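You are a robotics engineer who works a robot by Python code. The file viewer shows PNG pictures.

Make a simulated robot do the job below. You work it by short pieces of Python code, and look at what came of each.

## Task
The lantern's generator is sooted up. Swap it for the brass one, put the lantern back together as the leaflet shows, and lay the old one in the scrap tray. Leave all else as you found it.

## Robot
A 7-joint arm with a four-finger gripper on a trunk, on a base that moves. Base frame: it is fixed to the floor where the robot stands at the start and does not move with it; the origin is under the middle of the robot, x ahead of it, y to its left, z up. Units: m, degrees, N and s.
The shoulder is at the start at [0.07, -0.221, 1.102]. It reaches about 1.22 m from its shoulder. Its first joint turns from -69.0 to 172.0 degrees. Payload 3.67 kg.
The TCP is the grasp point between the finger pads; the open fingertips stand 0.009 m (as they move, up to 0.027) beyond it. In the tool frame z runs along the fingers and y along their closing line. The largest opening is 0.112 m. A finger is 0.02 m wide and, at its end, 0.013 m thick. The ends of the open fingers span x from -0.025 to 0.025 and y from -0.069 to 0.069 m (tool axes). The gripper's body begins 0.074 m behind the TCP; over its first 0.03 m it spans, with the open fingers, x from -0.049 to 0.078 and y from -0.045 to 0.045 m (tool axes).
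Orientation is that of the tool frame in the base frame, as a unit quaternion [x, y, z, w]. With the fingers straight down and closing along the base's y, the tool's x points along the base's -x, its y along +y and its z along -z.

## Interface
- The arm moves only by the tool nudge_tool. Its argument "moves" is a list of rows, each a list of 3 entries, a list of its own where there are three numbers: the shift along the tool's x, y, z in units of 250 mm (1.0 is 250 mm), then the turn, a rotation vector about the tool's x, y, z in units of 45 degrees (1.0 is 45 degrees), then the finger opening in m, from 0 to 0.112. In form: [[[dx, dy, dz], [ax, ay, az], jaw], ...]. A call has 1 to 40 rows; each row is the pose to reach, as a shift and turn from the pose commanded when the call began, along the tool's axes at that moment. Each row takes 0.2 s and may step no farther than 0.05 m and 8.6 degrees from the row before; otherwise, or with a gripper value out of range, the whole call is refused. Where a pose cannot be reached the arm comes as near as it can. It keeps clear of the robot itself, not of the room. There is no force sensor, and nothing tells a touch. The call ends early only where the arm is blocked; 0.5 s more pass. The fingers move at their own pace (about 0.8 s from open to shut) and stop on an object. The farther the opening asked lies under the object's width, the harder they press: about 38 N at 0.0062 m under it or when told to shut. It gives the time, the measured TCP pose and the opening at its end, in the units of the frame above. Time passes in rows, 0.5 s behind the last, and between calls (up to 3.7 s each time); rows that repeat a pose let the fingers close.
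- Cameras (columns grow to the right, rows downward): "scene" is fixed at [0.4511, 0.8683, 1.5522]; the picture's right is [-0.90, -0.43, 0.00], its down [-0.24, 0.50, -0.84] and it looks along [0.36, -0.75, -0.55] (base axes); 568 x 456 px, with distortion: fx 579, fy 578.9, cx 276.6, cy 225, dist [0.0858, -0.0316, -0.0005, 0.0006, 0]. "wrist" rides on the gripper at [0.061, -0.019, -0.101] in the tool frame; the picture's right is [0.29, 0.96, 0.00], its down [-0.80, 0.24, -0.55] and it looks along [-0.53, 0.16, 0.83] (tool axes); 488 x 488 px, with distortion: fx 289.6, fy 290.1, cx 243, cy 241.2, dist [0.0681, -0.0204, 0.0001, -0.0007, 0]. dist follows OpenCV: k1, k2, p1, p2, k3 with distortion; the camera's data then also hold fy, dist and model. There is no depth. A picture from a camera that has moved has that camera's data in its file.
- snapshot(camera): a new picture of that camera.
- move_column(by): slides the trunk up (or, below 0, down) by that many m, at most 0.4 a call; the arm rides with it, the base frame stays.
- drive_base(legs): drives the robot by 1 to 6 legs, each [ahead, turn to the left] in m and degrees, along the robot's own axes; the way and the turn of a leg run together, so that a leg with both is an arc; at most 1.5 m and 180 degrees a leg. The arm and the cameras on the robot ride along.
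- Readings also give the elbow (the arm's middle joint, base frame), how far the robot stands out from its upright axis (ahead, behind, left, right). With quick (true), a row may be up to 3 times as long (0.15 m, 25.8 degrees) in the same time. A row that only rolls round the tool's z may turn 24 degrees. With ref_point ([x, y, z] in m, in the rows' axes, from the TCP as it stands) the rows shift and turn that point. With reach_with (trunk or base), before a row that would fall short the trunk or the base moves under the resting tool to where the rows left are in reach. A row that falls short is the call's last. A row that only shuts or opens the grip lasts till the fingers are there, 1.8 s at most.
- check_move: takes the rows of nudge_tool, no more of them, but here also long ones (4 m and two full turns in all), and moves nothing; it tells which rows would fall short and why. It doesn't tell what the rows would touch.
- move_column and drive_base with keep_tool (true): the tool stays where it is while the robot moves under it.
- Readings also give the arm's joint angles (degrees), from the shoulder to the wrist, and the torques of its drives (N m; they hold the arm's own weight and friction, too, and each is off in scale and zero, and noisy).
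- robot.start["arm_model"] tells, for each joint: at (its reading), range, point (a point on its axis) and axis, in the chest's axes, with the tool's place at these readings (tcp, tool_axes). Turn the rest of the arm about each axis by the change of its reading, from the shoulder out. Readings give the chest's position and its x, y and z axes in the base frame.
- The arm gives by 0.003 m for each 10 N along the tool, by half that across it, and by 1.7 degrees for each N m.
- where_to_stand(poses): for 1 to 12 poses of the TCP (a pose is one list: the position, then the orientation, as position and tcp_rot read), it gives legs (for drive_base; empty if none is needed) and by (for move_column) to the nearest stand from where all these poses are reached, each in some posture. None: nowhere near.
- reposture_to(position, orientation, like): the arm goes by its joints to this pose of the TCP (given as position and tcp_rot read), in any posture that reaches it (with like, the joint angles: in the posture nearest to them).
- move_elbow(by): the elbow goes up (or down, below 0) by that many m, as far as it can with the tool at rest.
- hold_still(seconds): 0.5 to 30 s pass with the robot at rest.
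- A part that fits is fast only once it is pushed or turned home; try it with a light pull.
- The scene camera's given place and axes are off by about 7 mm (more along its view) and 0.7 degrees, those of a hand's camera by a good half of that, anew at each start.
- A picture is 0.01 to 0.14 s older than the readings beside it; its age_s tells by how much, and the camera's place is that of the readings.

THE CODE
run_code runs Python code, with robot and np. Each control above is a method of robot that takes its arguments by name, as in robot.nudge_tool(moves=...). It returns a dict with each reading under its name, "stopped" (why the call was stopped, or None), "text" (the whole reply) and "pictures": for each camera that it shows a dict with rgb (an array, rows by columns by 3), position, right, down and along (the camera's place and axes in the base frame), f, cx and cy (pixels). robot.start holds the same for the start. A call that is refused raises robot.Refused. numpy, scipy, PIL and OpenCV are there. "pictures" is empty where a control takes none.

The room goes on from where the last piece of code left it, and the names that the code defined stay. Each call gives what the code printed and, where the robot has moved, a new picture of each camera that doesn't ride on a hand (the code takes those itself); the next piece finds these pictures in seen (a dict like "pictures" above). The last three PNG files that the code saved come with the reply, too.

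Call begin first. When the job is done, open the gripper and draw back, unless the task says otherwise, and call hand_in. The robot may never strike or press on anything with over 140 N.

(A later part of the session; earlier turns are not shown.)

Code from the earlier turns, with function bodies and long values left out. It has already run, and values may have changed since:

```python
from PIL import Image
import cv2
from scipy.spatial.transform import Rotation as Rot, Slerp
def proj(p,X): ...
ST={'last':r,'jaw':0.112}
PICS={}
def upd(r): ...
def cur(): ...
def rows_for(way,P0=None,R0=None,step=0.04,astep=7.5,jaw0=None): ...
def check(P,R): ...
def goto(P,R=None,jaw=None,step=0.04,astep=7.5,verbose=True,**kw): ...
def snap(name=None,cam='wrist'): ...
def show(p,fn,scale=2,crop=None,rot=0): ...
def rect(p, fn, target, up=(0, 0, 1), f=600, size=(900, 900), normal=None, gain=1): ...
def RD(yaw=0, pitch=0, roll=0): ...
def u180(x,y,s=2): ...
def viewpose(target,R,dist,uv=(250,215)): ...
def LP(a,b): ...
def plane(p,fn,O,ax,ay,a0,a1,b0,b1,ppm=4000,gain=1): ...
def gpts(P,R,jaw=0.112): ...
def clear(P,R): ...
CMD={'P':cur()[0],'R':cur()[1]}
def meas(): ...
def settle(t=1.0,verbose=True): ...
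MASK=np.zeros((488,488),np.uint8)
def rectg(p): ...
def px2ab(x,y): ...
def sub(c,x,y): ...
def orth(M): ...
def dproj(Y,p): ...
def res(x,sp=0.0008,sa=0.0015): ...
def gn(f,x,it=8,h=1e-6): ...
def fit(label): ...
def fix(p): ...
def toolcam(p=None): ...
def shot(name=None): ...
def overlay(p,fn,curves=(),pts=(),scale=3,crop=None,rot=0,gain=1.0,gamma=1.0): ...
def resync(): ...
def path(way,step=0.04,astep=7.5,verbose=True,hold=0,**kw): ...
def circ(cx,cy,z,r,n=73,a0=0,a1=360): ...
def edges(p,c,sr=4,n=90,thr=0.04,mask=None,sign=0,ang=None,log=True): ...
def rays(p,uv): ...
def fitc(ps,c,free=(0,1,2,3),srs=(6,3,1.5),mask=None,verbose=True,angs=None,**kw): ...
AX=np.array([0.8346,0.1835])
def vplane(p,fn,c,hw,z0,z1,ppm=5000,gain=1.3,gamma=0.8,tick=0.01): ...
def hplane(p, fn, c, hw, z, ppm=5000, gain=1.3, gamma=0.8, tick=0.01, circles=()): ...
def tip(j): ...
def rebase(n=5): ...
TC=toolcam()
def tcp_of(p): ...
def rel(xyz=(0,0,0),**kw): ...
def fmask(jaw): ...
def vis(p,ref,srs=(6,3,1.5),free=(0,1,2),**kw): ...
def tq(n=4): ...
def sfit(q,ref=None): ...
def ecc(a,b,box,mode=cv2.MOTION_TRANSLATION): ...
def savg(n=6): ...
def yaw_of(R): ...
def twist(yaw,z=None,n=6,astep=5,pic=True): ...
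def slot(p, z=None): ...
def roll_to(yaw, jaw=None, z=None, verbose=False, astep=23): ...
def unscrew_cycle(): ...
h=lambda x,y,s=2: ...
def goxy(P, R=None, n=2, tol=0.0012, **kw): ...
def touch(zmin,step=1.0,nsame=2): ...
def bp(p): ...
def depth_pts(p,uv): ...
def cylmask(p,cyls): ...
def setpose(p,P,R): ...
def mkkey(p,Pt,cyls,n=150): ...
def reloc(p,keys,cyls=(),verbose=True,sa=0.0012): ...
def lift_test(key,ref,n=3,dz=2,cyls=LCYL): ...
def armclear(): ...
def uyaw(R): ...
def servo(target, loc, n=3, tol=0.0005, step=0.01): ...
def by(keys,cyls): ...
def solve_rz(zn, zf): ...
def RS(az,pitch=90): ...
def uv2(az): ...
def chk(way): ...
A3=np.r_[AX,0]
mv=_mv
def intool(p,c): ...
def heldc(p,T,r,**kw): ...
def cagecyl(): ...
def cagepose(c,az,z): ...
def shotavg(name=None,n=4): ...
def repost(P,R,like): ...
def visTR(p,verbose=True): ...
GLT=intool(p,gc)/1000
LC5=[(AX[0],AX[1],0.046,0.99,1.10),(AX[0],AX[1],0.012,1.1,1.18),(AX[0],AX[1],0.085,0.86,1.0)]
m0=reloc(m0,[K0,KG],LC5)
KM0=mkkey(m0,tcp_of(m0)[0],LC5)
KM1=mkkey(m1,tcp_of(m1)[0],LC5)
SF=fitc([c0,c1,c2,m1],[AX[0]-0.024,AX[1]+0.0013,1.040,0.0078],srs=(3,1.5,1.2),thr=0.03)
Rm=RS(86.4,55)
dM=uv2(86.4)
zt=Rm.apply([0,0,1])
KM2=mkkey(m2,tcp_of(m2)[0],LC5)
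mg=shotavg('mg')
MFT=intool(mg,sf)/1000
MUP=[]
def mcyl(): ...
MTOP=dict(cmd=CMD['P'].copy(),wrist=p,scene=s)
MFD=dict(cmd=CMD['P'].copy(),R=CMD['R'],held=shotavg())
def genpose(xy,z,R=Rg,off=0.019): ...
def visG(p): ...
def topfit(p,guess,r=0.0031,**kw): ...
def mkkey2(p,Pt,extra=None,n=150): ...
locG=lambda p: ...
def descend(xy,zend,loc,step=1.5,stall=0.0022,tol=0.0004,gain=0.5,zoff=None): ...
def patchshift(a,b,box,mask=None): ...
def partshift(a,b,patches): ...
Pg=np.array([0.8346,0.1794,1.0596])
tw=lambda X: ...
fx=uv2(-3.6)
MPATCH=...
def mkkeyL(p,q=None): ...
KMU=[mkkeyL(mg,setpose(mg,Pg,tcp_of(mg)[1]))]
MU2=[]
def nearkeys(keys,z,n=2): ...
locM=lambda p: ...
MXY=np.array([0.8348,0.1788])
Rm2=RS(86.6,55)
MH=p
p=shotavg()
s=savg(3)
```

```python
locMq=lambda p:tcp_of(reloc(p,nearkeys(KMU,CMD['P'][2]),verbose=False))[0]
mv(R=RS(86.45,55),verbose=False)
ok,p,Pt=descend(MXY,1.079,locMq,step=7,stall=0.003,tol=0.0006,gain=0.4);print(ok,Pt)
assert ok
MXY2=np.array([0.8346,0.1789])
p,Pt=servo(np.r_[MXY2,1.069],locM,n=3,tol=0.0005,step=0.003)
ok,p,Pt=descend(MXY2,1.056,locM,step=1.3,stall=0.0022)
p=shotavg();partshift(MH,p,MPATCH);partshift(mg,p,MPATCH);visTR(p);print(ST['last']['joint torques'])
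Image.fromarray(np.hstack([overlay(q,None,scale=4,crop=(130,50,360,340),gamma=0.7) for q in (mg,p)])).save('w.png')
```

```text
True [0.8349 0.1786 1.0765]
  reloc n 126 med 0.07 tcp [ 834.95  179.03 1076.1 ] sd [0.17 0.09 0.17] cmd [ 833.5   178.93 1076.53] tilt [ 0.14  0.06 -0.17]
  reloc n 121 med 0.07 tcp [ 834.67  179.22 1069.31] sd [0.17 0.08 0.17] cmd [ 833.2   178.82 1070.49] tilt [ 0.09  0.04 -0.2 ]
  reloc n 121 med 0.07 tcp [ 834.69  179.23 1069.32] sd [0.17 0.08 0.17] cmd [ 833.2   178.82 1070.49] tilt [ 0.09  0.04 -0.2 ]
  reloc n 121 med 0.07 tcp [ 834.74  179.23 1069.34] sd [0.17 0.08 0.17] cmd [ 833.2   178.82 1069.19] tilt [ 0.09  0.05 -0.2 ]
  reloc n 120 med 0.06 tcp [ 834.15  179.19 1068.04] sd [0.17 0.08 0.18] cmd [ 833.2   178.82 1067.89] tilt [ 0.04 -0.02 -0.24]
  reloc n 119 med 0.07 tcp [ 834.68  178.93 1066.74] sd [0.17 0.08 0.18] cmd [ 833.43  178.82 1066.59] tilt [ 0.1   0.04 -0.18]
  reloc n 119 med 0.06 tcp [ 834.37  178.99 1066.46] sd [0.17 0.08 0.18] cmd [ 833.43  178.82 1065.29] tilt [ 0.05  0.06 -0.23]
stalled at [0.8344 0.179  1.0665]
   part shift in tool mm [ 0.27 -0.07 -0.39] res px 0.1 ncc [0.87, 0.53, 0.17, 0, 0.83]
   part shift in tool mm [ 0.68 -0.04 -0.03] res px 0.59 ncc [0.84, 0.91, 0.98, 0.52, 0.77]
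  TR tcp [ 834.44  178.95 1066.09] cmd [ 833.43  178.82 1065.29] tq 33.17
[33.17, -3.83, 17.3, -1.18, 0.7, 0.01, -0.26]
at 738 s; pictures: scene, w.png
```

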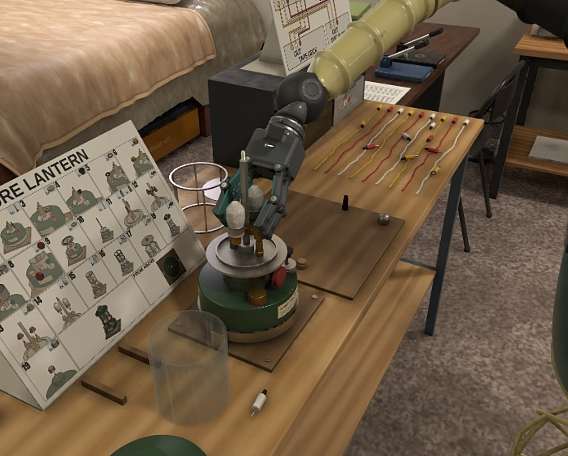

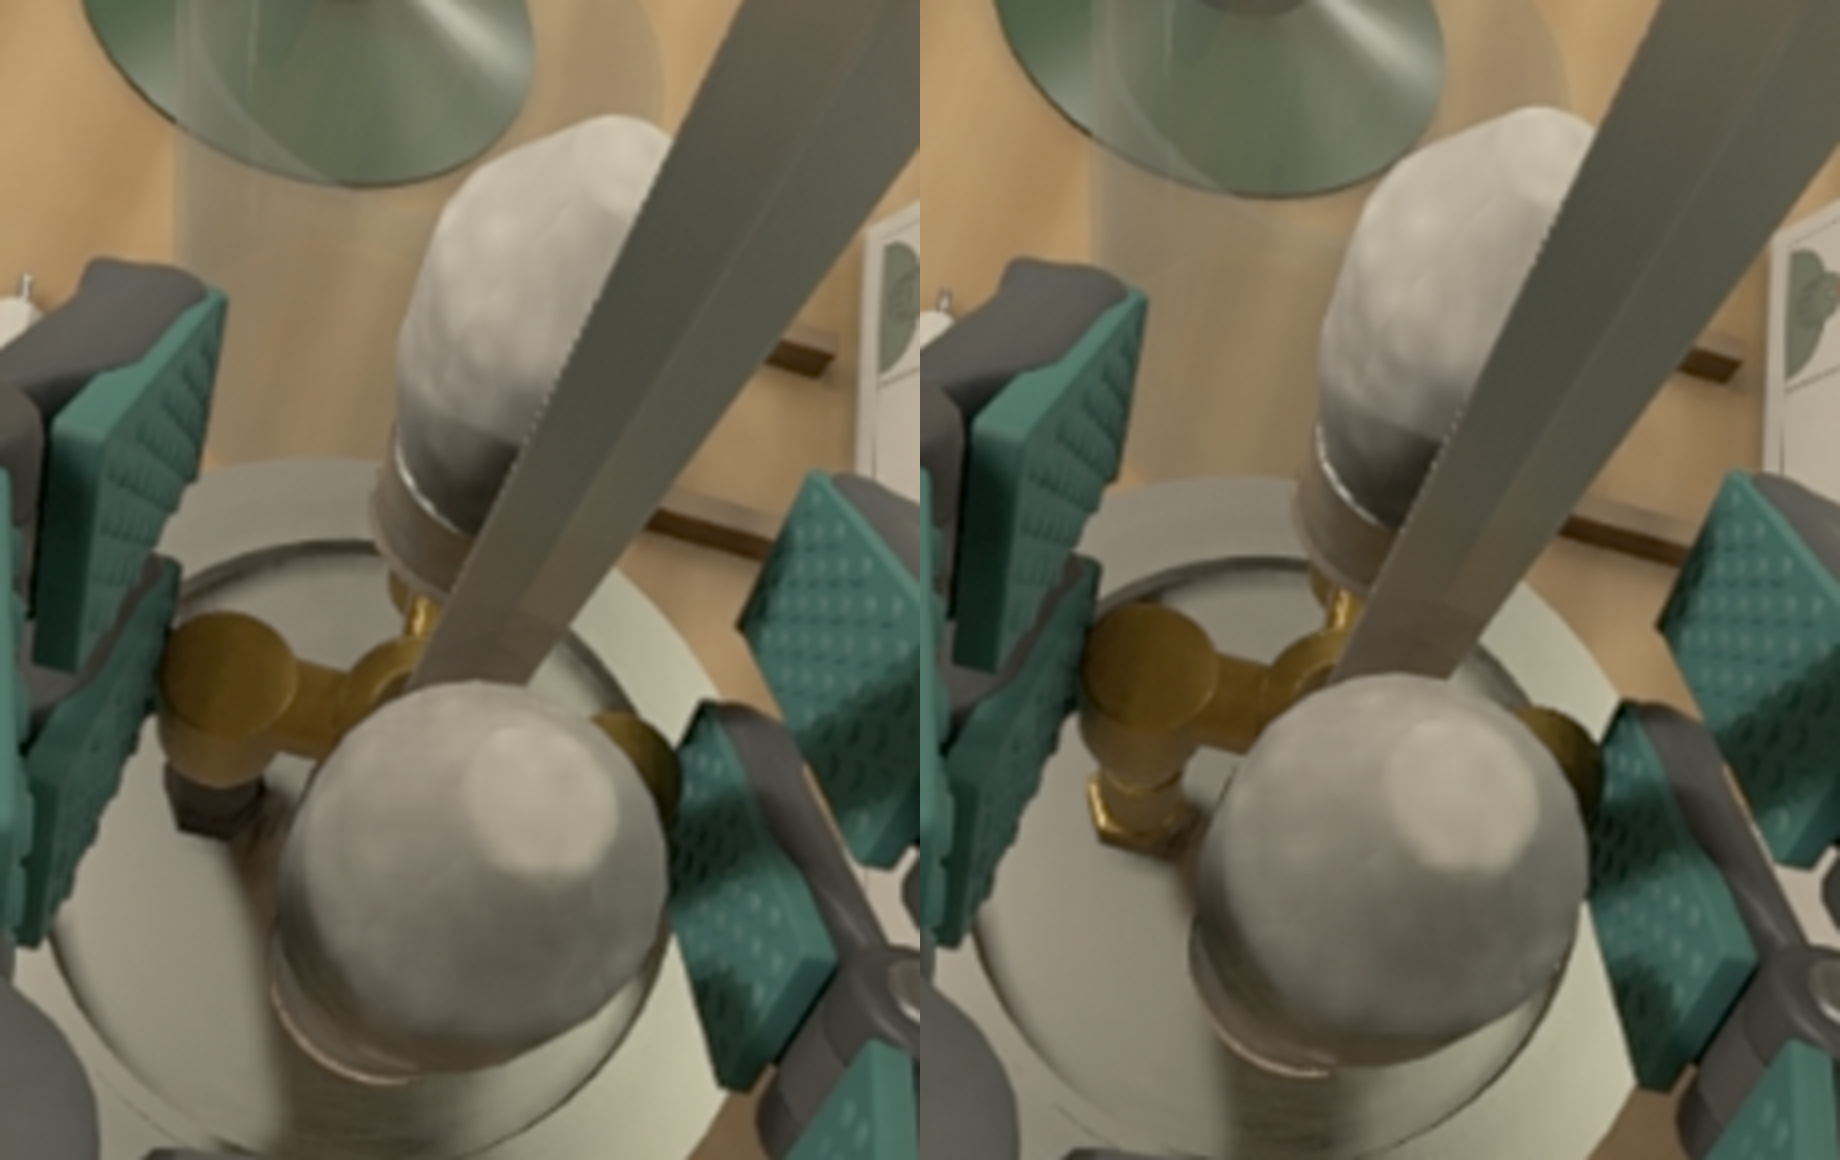

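```python
rel((0,0,3.2),verbose=False);mv(R=RS(87.65,55),verbose=False)
MXY3=np.array([0.8345,0.1787])
p,Pt=servo(np.r_[MXY3,1.0682],locM,n=3,tol=0.0004,step=0.003)
ok,p,Pt=descend(MXY3,1.056,locM,step=1.1,stall=0.0022,zoff=0.0)
p=shotavg();partshift(mg,p,MPATCH);visTR(p);print(ST['last']['joint torques'])
s=savg(4);overlay(s,'s.png',scale=12,crop=(215,195,290,275),gamma=0.7);
```

```text
reloc n 116 med 0.07 tcp [ 834.87  178.74 1068.55] sd [0.17 0.09 0.18] cmd [ 833.43  178.82 1068.49] tilt [ 0.02  0.03 -0.29]
  reloc n 116 med 0.07 tcp [ 834.89  178.74 1068.56] sd [0.17 0.09 0.18] cmd [ 833.43  178.82 1068.49] tilt [ 0.02  0.03 -0.28]
  reloc n 117 med 0.06 tcp [ 834.87  179.25 1066.74] sd [0.17 0.08 0.17] cmd [ 833.43  178.82 1067.39] tilt [ 0.09  0.01 -0.25]
  reloc n 116 med 0.07 tcp [ 834.76  179.16 1066.16] sd [0.17 0.08 0.18] cmd [ 833.43  178.55 1066.29] tilt [ 0.05  0.01 -0.29]
  reloc n 113 med 0.06 tcp [ 833.9   178.51 1065.24] sd [0.18 0.09 0.19] cmd [ 833.43  178.32 1065.19] tilt [ 0.04 -0.05 -0.32]
  reloc n 113 med 0.06 tcp [ 834.79  178.58 1063.87] sd [0.17 0.09 0.18] cmd [ 833.72  178.32 1064.09] tilt [ 0.09 -0.   -0.22]
  reloc n 110 med 0.07 tcp [ 834.37  178.99 1062.29] sd [0.18 0.09 0.18] cmd [ 833.72  178.32 1062.99] tilt [ 0.06 -0.03 -0.26]
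  reloc n 107 med 0.07 tcp [ 834.36  178.55 1061.06] sd [0.18 0.09 0.18] cmd [ 833.72  178.32 1061.89] tilt [ 0.06 -0.01 -0.26]
  reloc n 105 med 0.07 tcp [ 834.41  178.23 1059.59] sd [0.18 0.09 0.18] cmd [ 833.72  178.32 1060.79] tilt [ 0.07 -0.05 -0.29]
  reloc n 105 med 0.06 tcp [ 834.52  178.27 1059.43] sd [0.18 0.09 0.18] cmd [ 833.72  178.55 1059.69] tilt [ 0.07 -0.04 -0.3 ]
  reloc n 105 med 0.06 tcp [ 834.28  178.4  1059.13] sd [0.18 0.09 0.18] cmd [ 833.72  178.77 1058.59] tilt [ 0.12 -0.07 -0.32]
  reloc n 105 med 0.07 tcp [ 834.17  178.39 1059.15] sd [0.18 0.09 0.19] cmd [ 833.72  178.77 1057.49] tilt [ 0.13 -0.06 -0.34]
  reloc n 105 med 0.06 tcp [ 834.14  178.35 1059.21] sd [0.18 0.09 0.19] cmd [ 833.72  178.77 1056.39] tilt [ 0.16 -0.06 -0.34]
stalled at [0.8341 0.1784 1.0592]
   part shift in tool mm [0.01 0.02 0.8 ] res px 1.21 ncc [0.88, 0.93, 0.97, 0.77, 0.94]
  TR tcp [ 834.52  178.35 1059.23] cmd [ 833.72  178.77 1056.39] tq 34.03
[34.03, -4.94, 14.71, 0.04, 0.4, 0.73, -0.39]
at 745 s; pictures: scene, s.png
```

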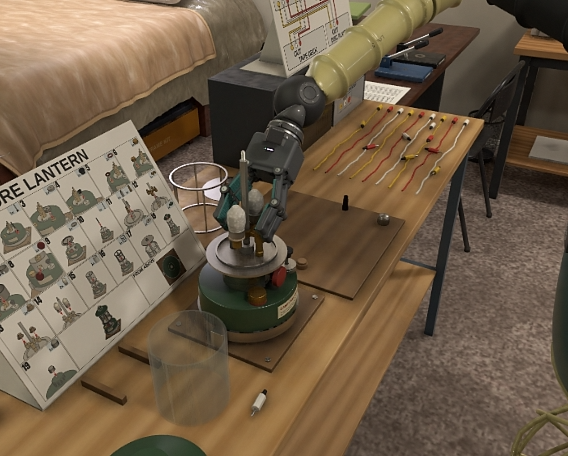

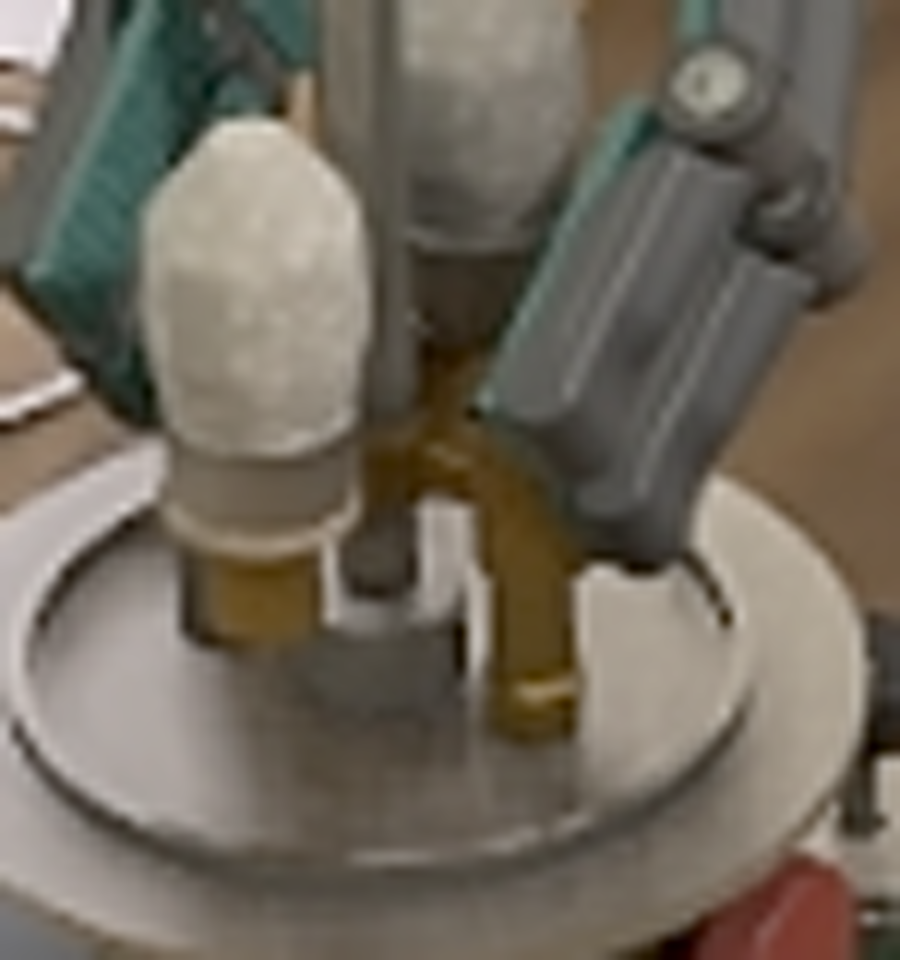

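```python
mv(CMD['P']+[0.0002,0.0003,0.0022],RS(86.9,55),verbose=False);p=shotavg();locM(p)
mv(jaw=0.08,hold=3);settle(0.5,False)
mv(CMD['P']-0.035*zt+[0,0,0.002],step=0.007);m2b=reloc(shotavg(),[KM2,KM1],LC5)
mv(CMD['P']-0.07*zt+[0,0,0.01],step=0.02);mv([0.82,0.0,1.2],RD(-93),jaw=0.112);mv([0.75,0.10,1.2],RD(-20,10));mv([0.735,0.18,1.12],RD(-3,25));mv([0.752,0.187,1.05],RD(-3,42),step=0.02);settle(0.5,False)
m5=reloc(shotavg('m5'),[KM0],LC5)
Image.fromarray(np.hstack([vplane(q,None,AX,0.05,0.98,1.105,9000) for q in (m0,m5)])).save('w.png')
```

```text
reloc n 107 med 0.06 tcp [ 834.49  178.34 1059.28] sd [0.18 0.09 0.18] cmd [ 833.92  179.07 1058.59] tilt [ 0.28 -0.05  0.09]
cmd [0.8339 0.1791 1.0586] err mm [ 0.7 -2.   0.6] deg [0.2  0.15 0.17] open 0.0802 J6,7 [20.7, -51.0] tq [38.63, -2.46, 18.35, 0.06, 0.58, -0.5, -0.55]
cmd [0.8321 0.1505 1.0807] err mm [-1.  -0.2  1.9] deg [0.2  0.01 0.09] open 0.0802 J6,7 [24.5, -51.6] tq [35.17, -6.77, 17.89, -0.73, 1.08, -0.43, -0.39]
  reloc n 123 med 0.07 tcp [ 831.52  150.46 1080.2 ] sd [0.19 0.08 0.17] cmd [ 832.12  150.45 1080.67] tilt [ 0.23 -0.16 -0.09]
cmd [0.8285 0.0932 1.1308] err mm [ 1.8  0.1 -1. ] deg [0.2  0.15 0.17] open 0.0802 J6,7 [33.3, -53.2] tq [32.88, -8.75, 20.73, -1.62, 0.81, -0.27, -0.28]
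cmd [ 0.82 -0.    1.2 ] err mm [ 0.6 -1.  -1.1] deg [ 0.32 -0.33 -0.08] open 0.112 J6,7 [71.6, -27.8] tq [32.03, -12.43, 16.44, -9.0, 0.34, 0.2, -0.48]
cmd [0.75 0.1  1.2 ] err mm [ 0.4 -0.1 -0.7] deg [-0.07 -0.36  0.23] open 0.112 J6,7 [71.7, -77.6] tq [30.49, -5.75, 14.63, -7.76, -0.03, 0.47, -0.4]
cmd [0.735 0.18  1.12 ] err mm [ 0.8  0.8 -0.6] deg [-0.06 -0.18  0.06] open 0.112 J6,7 [63.6, -66.1] tq [31.73, -1.17, 13.81, -5.07, -0.23, 0.66, -0.4]
cmd [0.752 0.187 1.05 ] err mm [-0.5 -2.8 -1. ] deg [0.03 0.16 0.06] open 0.112 J6,7 [72.7, -43.7] tq [34.46, 1.46, 12.53, -2.75, -0.35, 1.24, -0.29]
  reloc n 43 med 0.07 tcp [ 751.2   187.19 1048.7 ] sd [0.07 0.15 0.13] cmd [ 752.  187. 1050.] tilt [0.07 0.16 0.04]
at 758 s; pictures: scene, w.png
```

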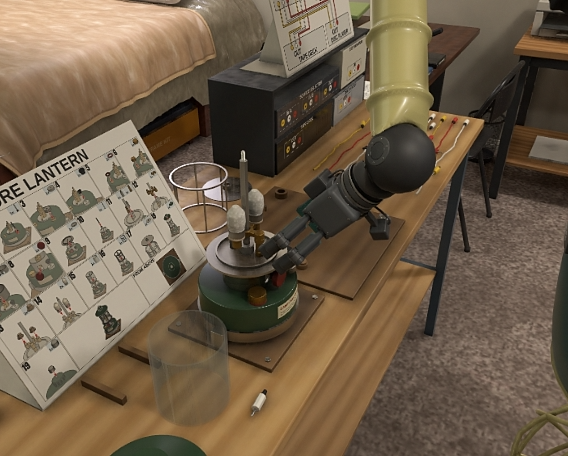

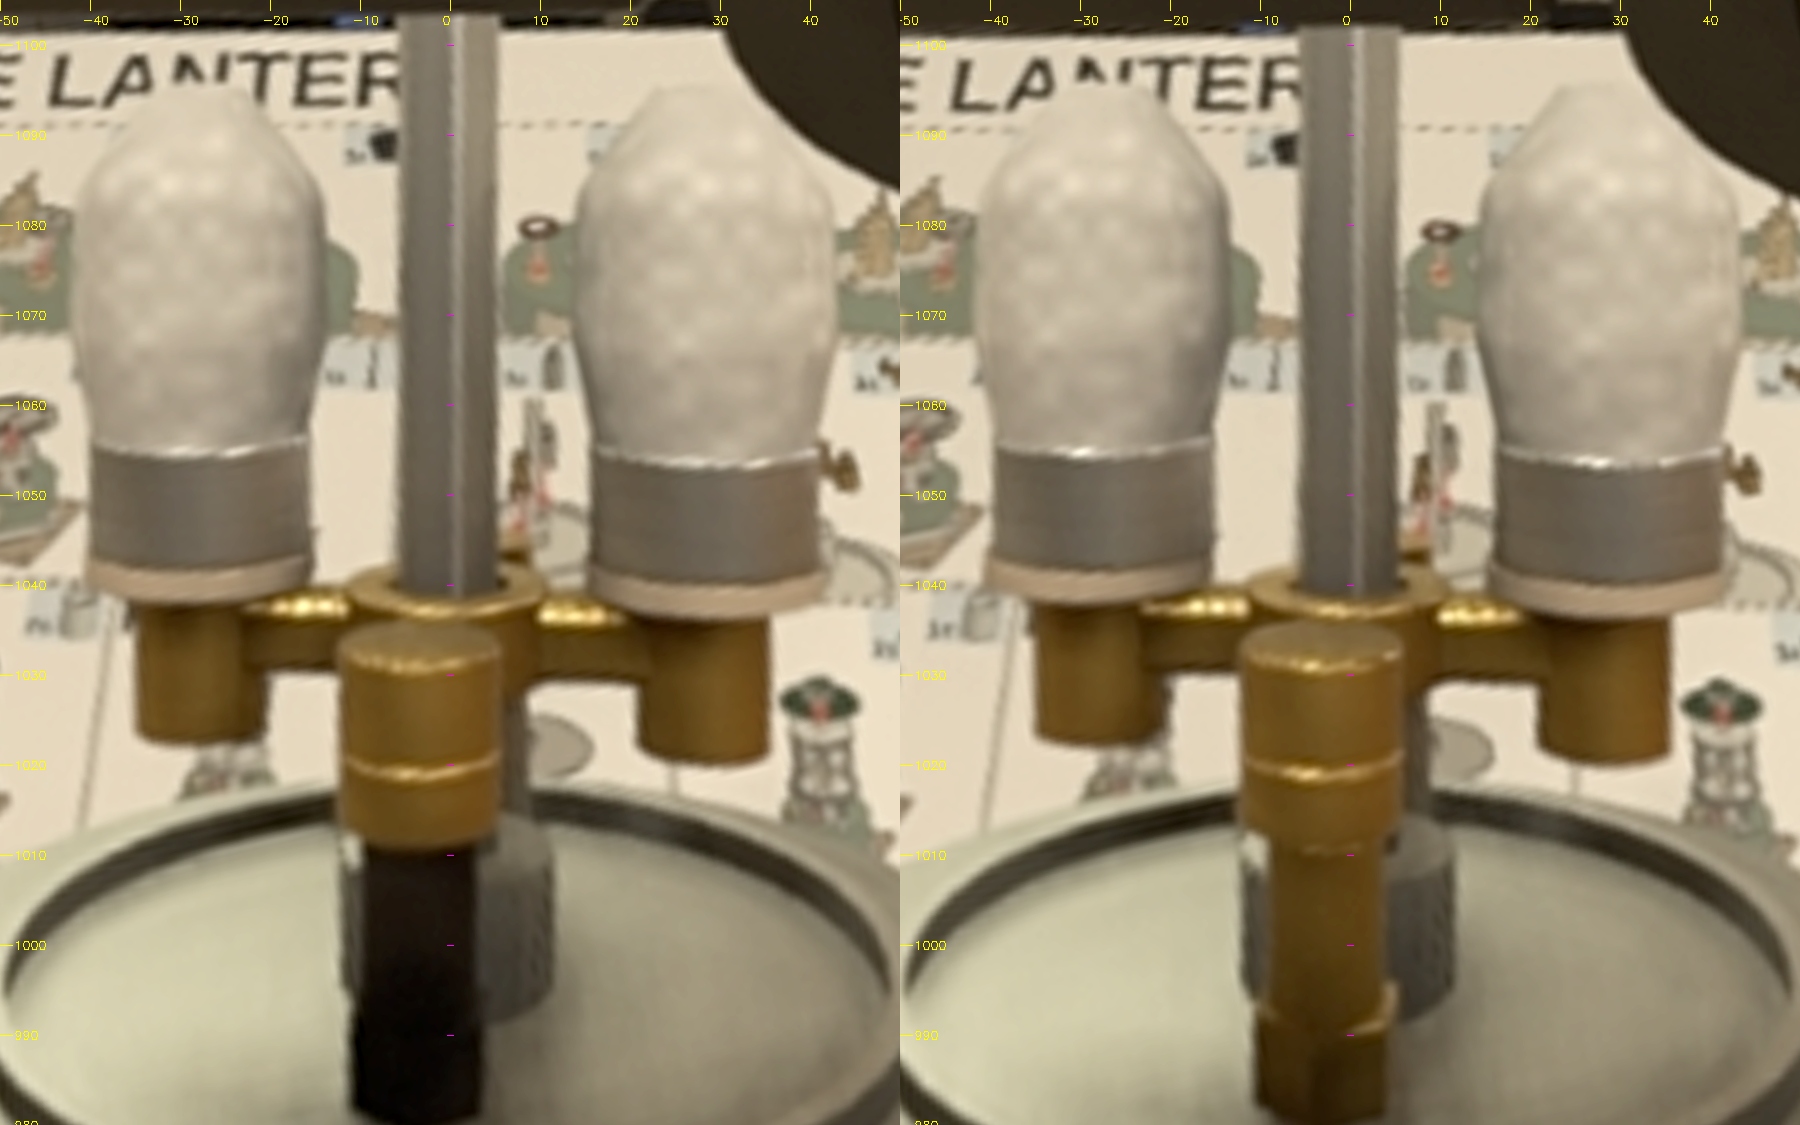

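```python
mv([0.735,0.19,1.14],RD(-3,20),step=0.025);mv([0.74,0.25,1.26],RD(-45,0));mv([0.828,0.375,1.22],RD(-90));mv([0.828,0.375,1.12]);armclear()
if ST['last']['elbow'][2]<1.53: upd(robot.move_elbow(by=0.08));armclear()
mv([0.828,0.375,0.999],step=0.02);armclear()
GLP=np.array([0.828,0.375,0.979,0.055])
def locGL(p):
    p=shotavg();c=fitc([p],GLP,free=(0,1,2),srs=(3,1.5,1.2),mask=MASK,thr=0.006);Pt=tcp_of(p)[0]-(c[:3]-GLP[:3]);print('  rel tcp',(Pt*1000).round(2),'cmd',(CMD['P']*1000).round(2));return Pt
p,Pt=servo([0.828,0.375,0.9935],locGL,n=4,tol=0.0005,step=0.004)
p=shotavg();c=fitc([p],GLP,free=(0,1,2),srs=(3,1.5,1.2),mask=MASK,thr=0.006)
overlay(p,'w.png',scale=2.5,gamma=0.7,curves=[circ(*c,a0=a,a1=a+10,n=4) for a in range(0,360,30)]);
```

```text
cmd [0.735 0.19  1.14 ] err mm [-0.2 -2.3  0.8] deg [0.18 0.07 0.01] open 0.112 J6,7 [62.6, -73.2] tq [32.84, -0.13, 14.01, -6.99, -0.11, 0.77, -0.3]
cmd [0.74 0.25 1.26] err mm [ 1.5 -2.3 -0.3] deg [ 0.19  0.17 -0.28] open 0.112 J6,7 [72.0, -54.7] tq [35.26, -0.45, 14.69, -9.47, 0.38, 0.22, -0.37]
cmd [0.828 0.375 1.22 ] err mm [-0.7 -1.9  0.7] deg [ 0.08 -0.08  0.16] open 0.112 J6,7 [66.2, -18.4] tq [39.72, 10.0, 13.64, -10.67, 0.23, 0.27, -0.32]
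cmd [0.828 0.375 1.12 ] err mm [1.2 1.1 1.8] deg [-0.08 -0.08  0.16] open 0.112 J6,7 [58.3, -15.5] tq [39.03, 11.77, 13.13, -10.03, 0.23, 0.34, -0.21]
elbow [ 0.6922 -0.0253  1.5762] forearm axis to lantern 0.240
cmd [0.828 0.375 0.999] err mm [ 0.2 -2.  -0.5] deg [-0.08  0.08  0.16] open 0.112 J6,7 [48.9, -11.7] tq [42.62, 10.32, 12.87, -7.88, 0.23, 0.32, -0.4]
elbow [0.7246 0.013  1.5176] forearm axis to lantern 0.150
circle [827.05 374.5  978.21  55.  ] n [85] med px 0.1
  rel tcp [828.94 373.77 999.84] cmd [828. 375. 999.]
circle [827.12 374.04 978.26  55.  ] n [84] med px 0.1
  rel tcp [828.82 375.06 994.28] cmd [827.2  376.04 993.61]
circle [827.35 375.28 978.59  55.  ] n [88] med px 0.09
  rel tcp [827.72 375.37 994.13] cmd [826.51 376.   992.95]
circle [827.07 374.95 978.8   55.  ] n [88] med px 0.1
  rel tcp [827.89 375.37 992.9 ] cmd [826.75 375.69 992.41]
circle [827.07 374.95 978.8   55.  ] n [88] med px 0.1
at 771 s; pictures: scene, w.png
```

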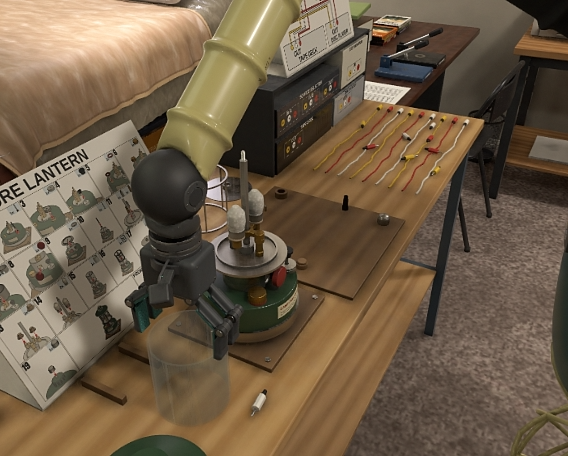

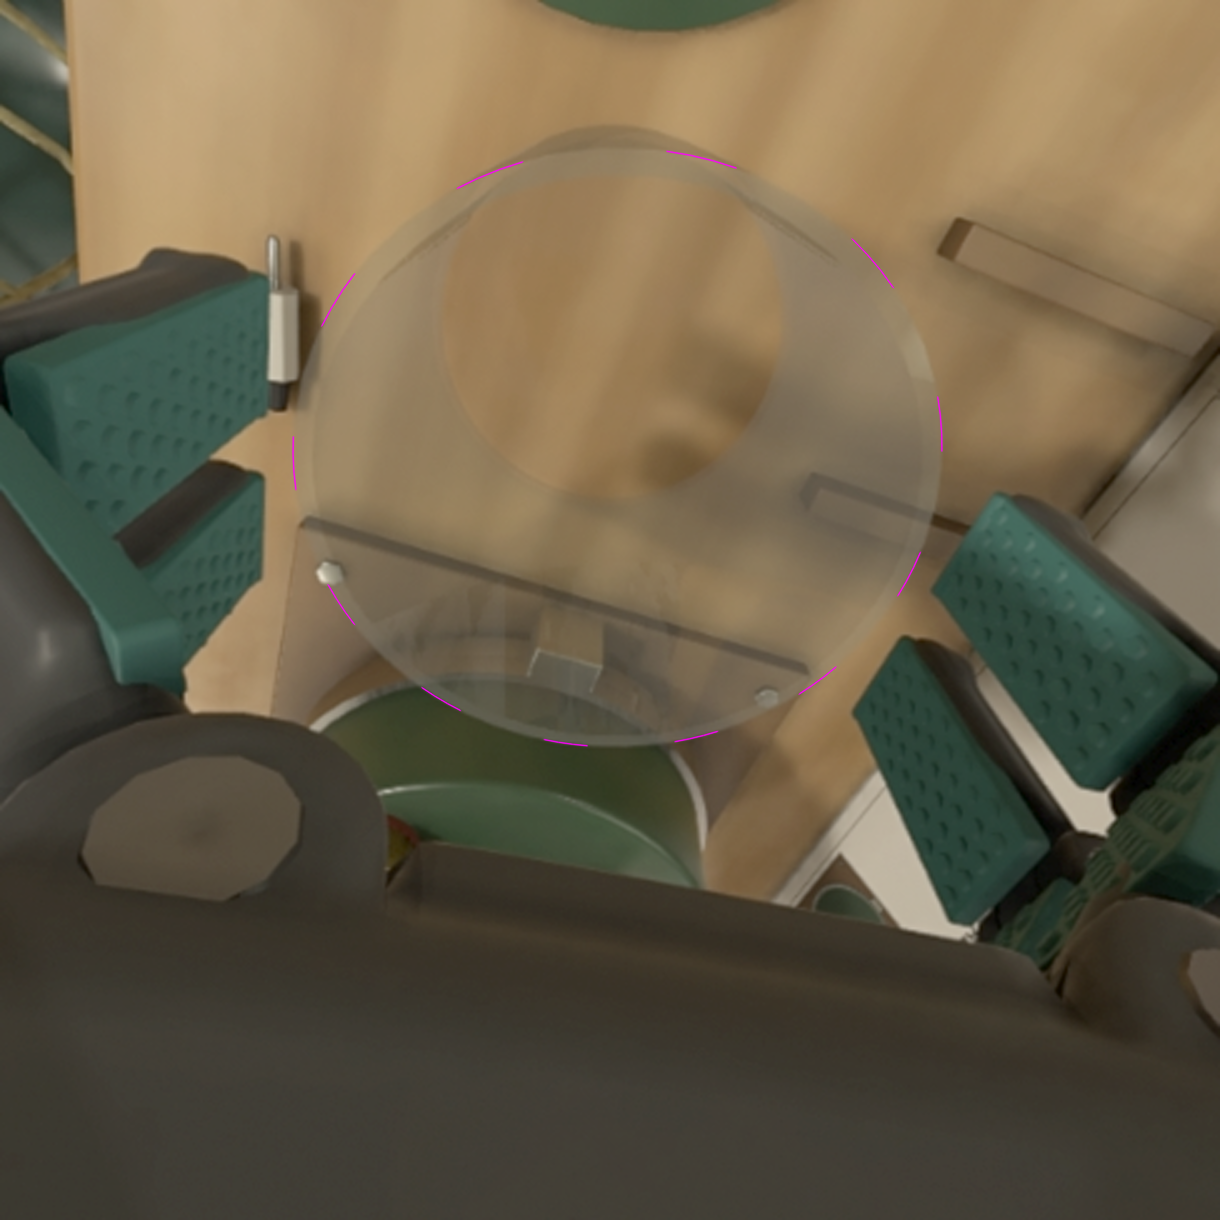

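```python
print(CMD)
p=shot('g0')
print(locGL(p))
```

```text
{'P': array([0.8267, 0.3757, 0.9924]), 'R': Rotation.from_matrix(array([[ 0.,  1., -0.],
                            [ 1., -0., -0.],
                            [-0., -0., -1.]]))}
circle [827.06 374.95 978.79  55.  ] n [86] med px 0.1
  rel tcp [827.9  375.37 992.91] cmd [826.75 375.69 992.41]
[0.8279 0.3754 0.9929]
at 771 s; pictures: none, as the robot has not moved
```

View /tmp/g0.png

```text
The path /tmp/g0.png does not exist. Please provide a valid path.
```

```python
ok,p,Pt=descend(np.array([0.828,0.375]),0.9755,locGL,step=2.9)
print(ok,Pt,cur()[0])
p=shot('g1')
```

```text
circle [827.07 374.95 978.81  55.  ] n [89] med px 0.1
  rel tcp [827.89 375.37 992.89] cmd [826.75 375.69 992.41]
circle [827.91 375.37 977.83  55.  ] n [85] med px 0.09
  rel tcp [827.82 375.17 990.36] cmd [826.75 375.69 989.51]
circle [826.3  375.3  979.21  55.  ] n [74] med px 0.09
  rel tcp [828.17 374.88 987.43] cmd [826.75 375.69 986.61]
circle [827.17 375.07 979.16  55.  ] n [65] med px 0.07
  rel tcp [828.32 374.62 983.79] cmd [826.75 375.69 983.71]
circle [827.59 376.   978.61  55.  ] n [65] med px 0.1
  rel tcp [828.13 374.27 980.57] cmd [826.75 375.69 980.81]
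circle [827.86 375.5  977.79  55.  ] n [66] med px 0.1
  rel tcp [827.31 374.8  977.9 ] cmd [826.75 376.05 977.91]
circle [827.42 374.89 978.22  55.  ] n [62] med px 0.07
  rel tcp [828.01 374.76 975.11] cmd [827.09 376.05 975.01]
True [0.828  0.3748 0.9751] [0.8277 0.3763 0.9743]
at 774 s; pictures: scene
```

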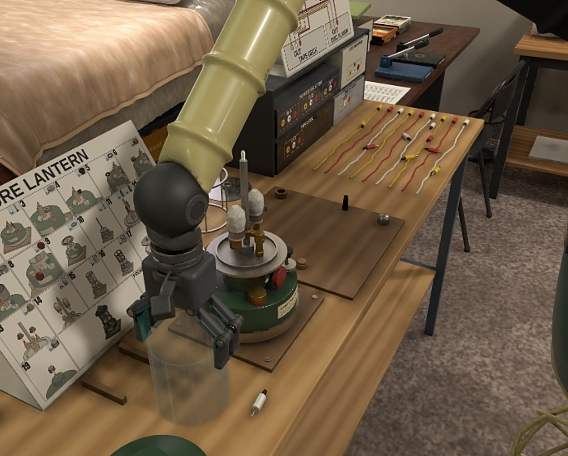

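```python
rel((0,0,-1.5),verbose=False);settle(0.5,False)
p=shot();locGL(p)
mv(jaw=0.106,hold=3)
settle(0.5)
p=shotavg('gheld')
c=heldc(p,GLT,0.055,thr=0.006,mask=MASK)
print(GLT)
overlay(p,'w.png',[circ(c)] if False else [],scale=2)
```

```text
circle [827.   376.01 979.4   55.  ] n [62] med px 0.09
  rel tcp [828.28 374.76 973.85] cmd [827.09 376.05 973.51]
cmd [0.8271 0.3761 0.9735] err mm [-0.6 -1.5  0.1] deg [ 0.   -0.    0.16] open 0.1083 J6,7 [46.7, -11.0] tq [43.59, 9.57, 11.22, -6.72, 0.26, 0.31, -0.27]
   settled err [-0.5 -1.5  0.1] [ 0.   -0.    0.16] open 0.1083
   part in tool [ 0.68 -0.32 -5.16] at [826.5 375.8 978.9] open 0.1083
[-0.0003 -0.0003 -0.0054]
at 777 s; pictures: scene, w.png
```

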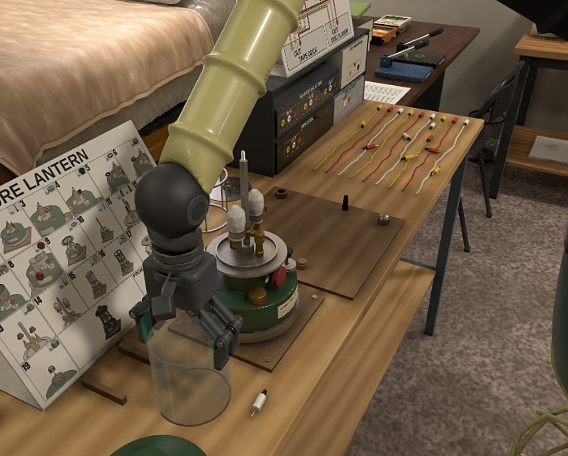

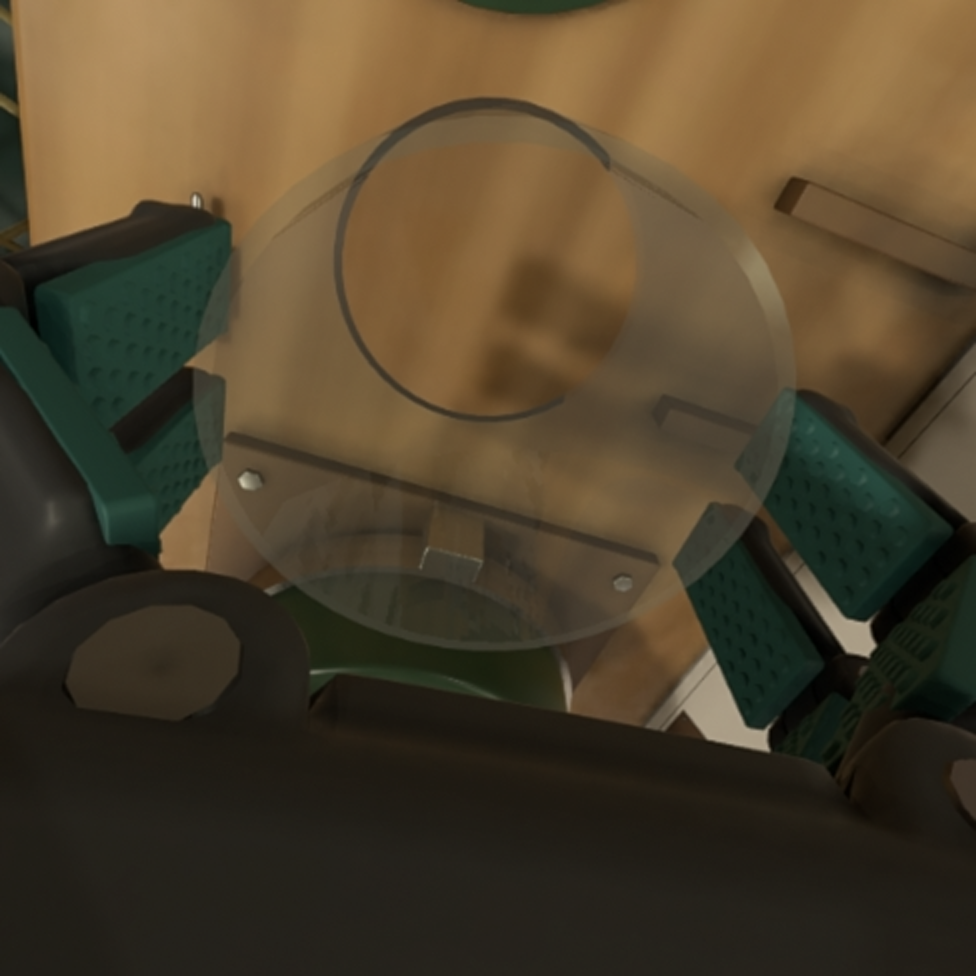

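```python
rel((0,0,20),step=0.005)
settle(0.5)
p=shotavg('gl1');c=heldc(p,GLT,0.055,thr=0.006,mask=MASK)
T=intool(p,c);print(T)
if abs(T[2]+5.2)<1.5:
    mv([CMD['P'][0],CMD['P'][1],1.32],step=0.025)
    settle(0.5)
    p=shotavg('gl2');c=heldc(p,GLT,0.055,thr=0.006,mask=MASK)
overlay(p,'w.png',[],scale=2);armclear()
```

```text
cmd [0.8271 0.3761 0.9935] err mm [ 0.2 -1.4 -0.1] deg [0.08 0.08 0.16] open 0.1083 J6,7 [48.3, -11.5] tq [43.53, 10.33, 13.64, -9.6, 0.27, 0.39, -0.23]
   settled err [ 0.4 -1.5 -0.4] [0.08 0.08 0.16] open 0.1083
   part in tool [ 0.68 -0.31 -5.1 ] at [827.6 376.2 998. ] open 0.1083
[ 0.68 -0.31 -5.1 ]
cmd [0.8271 0.3761 1.32  ] err mm [-1.3 -0.5 -1.7] deg [ 0.   -0.    0.08] open 0.1083 J6,7 [74.9, -20.8] tq [39.21, 11.81, 14.19, -12.51, 0.21, 0.41, -0.25]
   settled err [-1.3 -0.2 -1.9] [-0.   -0.16  0.16] open 0.1083
   part in tool [-0.61 -0.13 -4.08] at [ 826.5  374.7 1321.7] open 0.1083
elbow [ 0.6385 -0.0551  1.6386] forearm axis to lantern 0.399
at 782 s; pictures: scene, w.png
```

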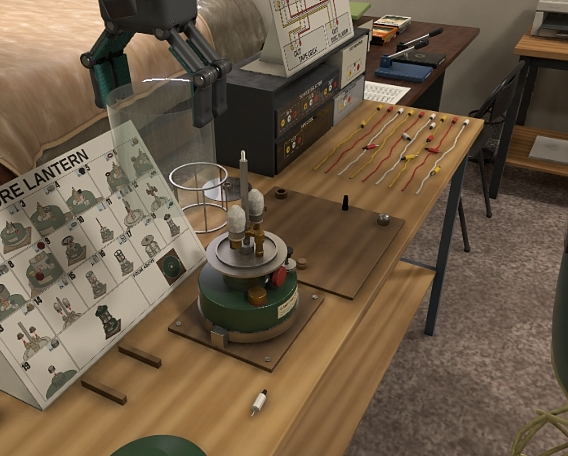

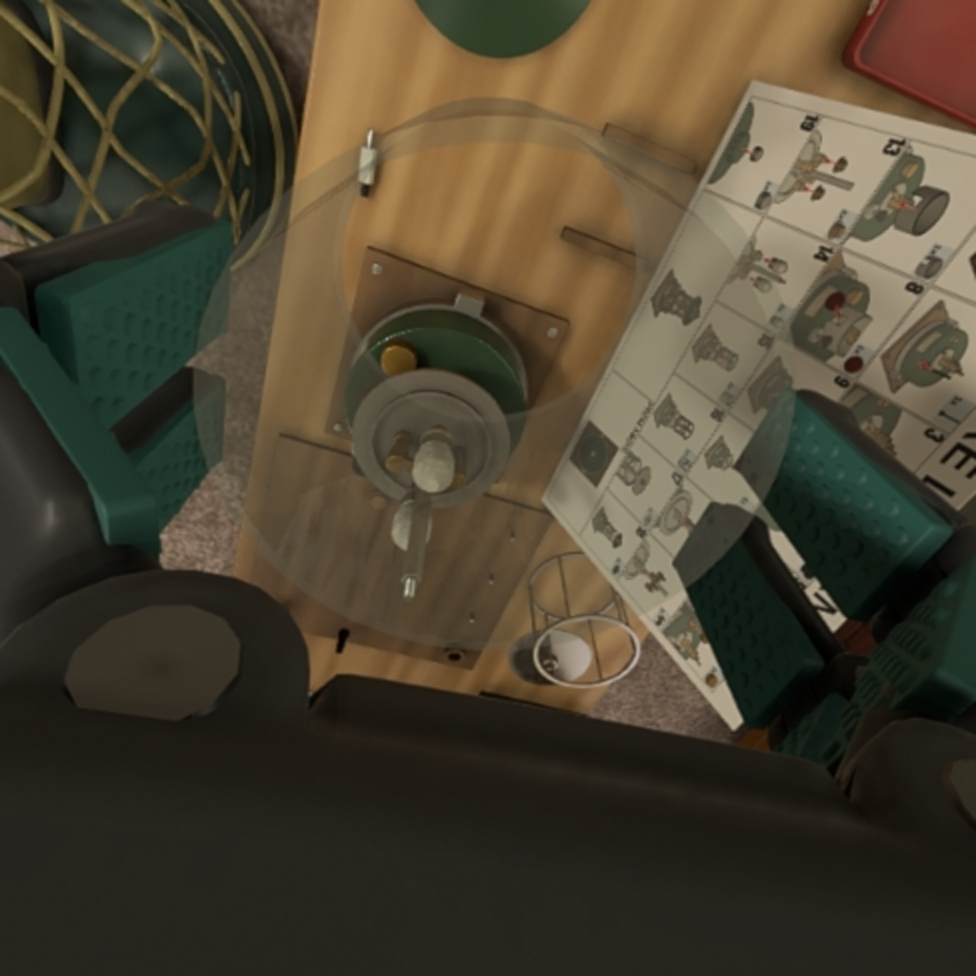

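```python
mv([AX[0],AX[1]+0.0006,1.32],step=0.025)
settle(0.6)
p=shotavg('gl3');Pt=visTR(p)
print(list(PICS.keys()))
P,R=tcp_of(p)
```

```text
cmd [0.8346 0.1841 1.32  ] err mm [-0.6 -3.1 -2.4] deg [ 0.08 -0.08  0.16] open 0.1083 J6,7 [75.6, -27.2] tq [37.77, 0.05, 15.99, -13.32, 0.51, 0.36, -0.36]
   settled err [-0.7 -2.9 -2.4] [-0.   -0.16  0.16] open 0.1083
  TR tcp [ 835.23  181.88 1316.49] cmd [ 834.6  184.1 1320. ] tq 38.3
['o1', 'o2', 'l0', 'l1', 'l2', 'l3', 'b1', 'f1', 't0', 't1', 't2', 'n0', 'n1', 'stud1', 'b2', 'b3', 'b4', 'nutdown', 'h1', 'h2', 'hg', 'hl8', 'hl20', 'hp', 'hooddown', 's0', 's1', 's2', 's3', 'sg', 'sp', 'shdown', 'c0', 'c1', 'c2', 'g0', 'cg', 'g1', 'gg', 'm0', 'm1', 'm2', 'm3', 'mg', 'n2', 'n3', 'n4', 'ng', 'br1', 'br2', 'bg', 'bu', 'nb', 'n5', 'm5', 'gheld', 'gl1', 'gl2', 'gl3']
at 785 s; pictures: scene
```

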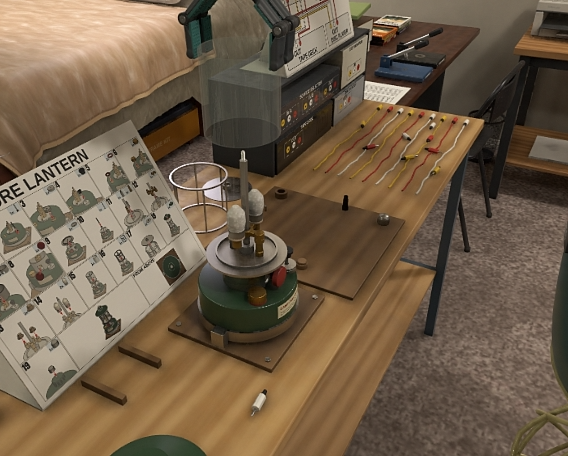

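```python
def tcirc(p,T,r):
    P,R=tcp_of(p);t=np.radians(np.linspace(0,360,91));return P+R.apply(np.array(T)+np.c_[r*np.cos(t),r*np.sin(t),0*t])
q=PICS['gheld']
for r0 in [0.055,0.0515]:
    P,R=tcp_of(q);c=fitc([q],np.r_[P+R.apply([0.0007,-0.0003,0.1148]),r0],free=(0,1,3),srs=(2,1.5,1.2),mask=MASK,thr=0.02);print(intool(q,c))
q=PICS['gg'];print(q['jaw'],tcp_of(q)[0],visTR(q))
a=overlay(q,None,[tcirc(q,[-0.0003,-0.0003,0.1148],0.055),tcirc(q,GLT,0.055)],scale=3,crop=(80,30,410,340),gamma=0.7)
q=PICS['gheld']
b=overlay(q,None,[tcirc(q,[0.0007,-0.0003,0.1148],0.055),tcirc(q,[0.00068,-0.0003,-0.0052],0.055)],scale=3,crop=(80,30,410,340),gamma=0.7)
q=PICS['gl3']
c_=overlay(q,None,[tcirc(q,[0.0007,-0.0003,0.1148],0.055),tcirc(q,[0.00068,-0.0003,-0.0052],0.055)],scale=3,crop=(80,30,410,340),gamma=0.7)
Image.fromarray(np.hstack([a,b])).save('w.png');Image.fromarray(c_).save('w2.png')
```

```text
circle [826.51 375.58 858.93  55.3 ] n [67] med px 0.06
[  0.28  -0.41 114.8 ]
circle [826.49 375.52 858.93  52.44] n [72] med px 0.07
[  0.22  -0.43 114.8 ]
  TR tcp [ 833.59  183.22 1109.71] cmd [ 833.44  182.96 1109.15] tq 38.3
0.1082 [0.8344 0.1832 1.109 ] [0.8336 0.1832 1.1097]
at 785 s; pictures: w.png, w2.png
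```

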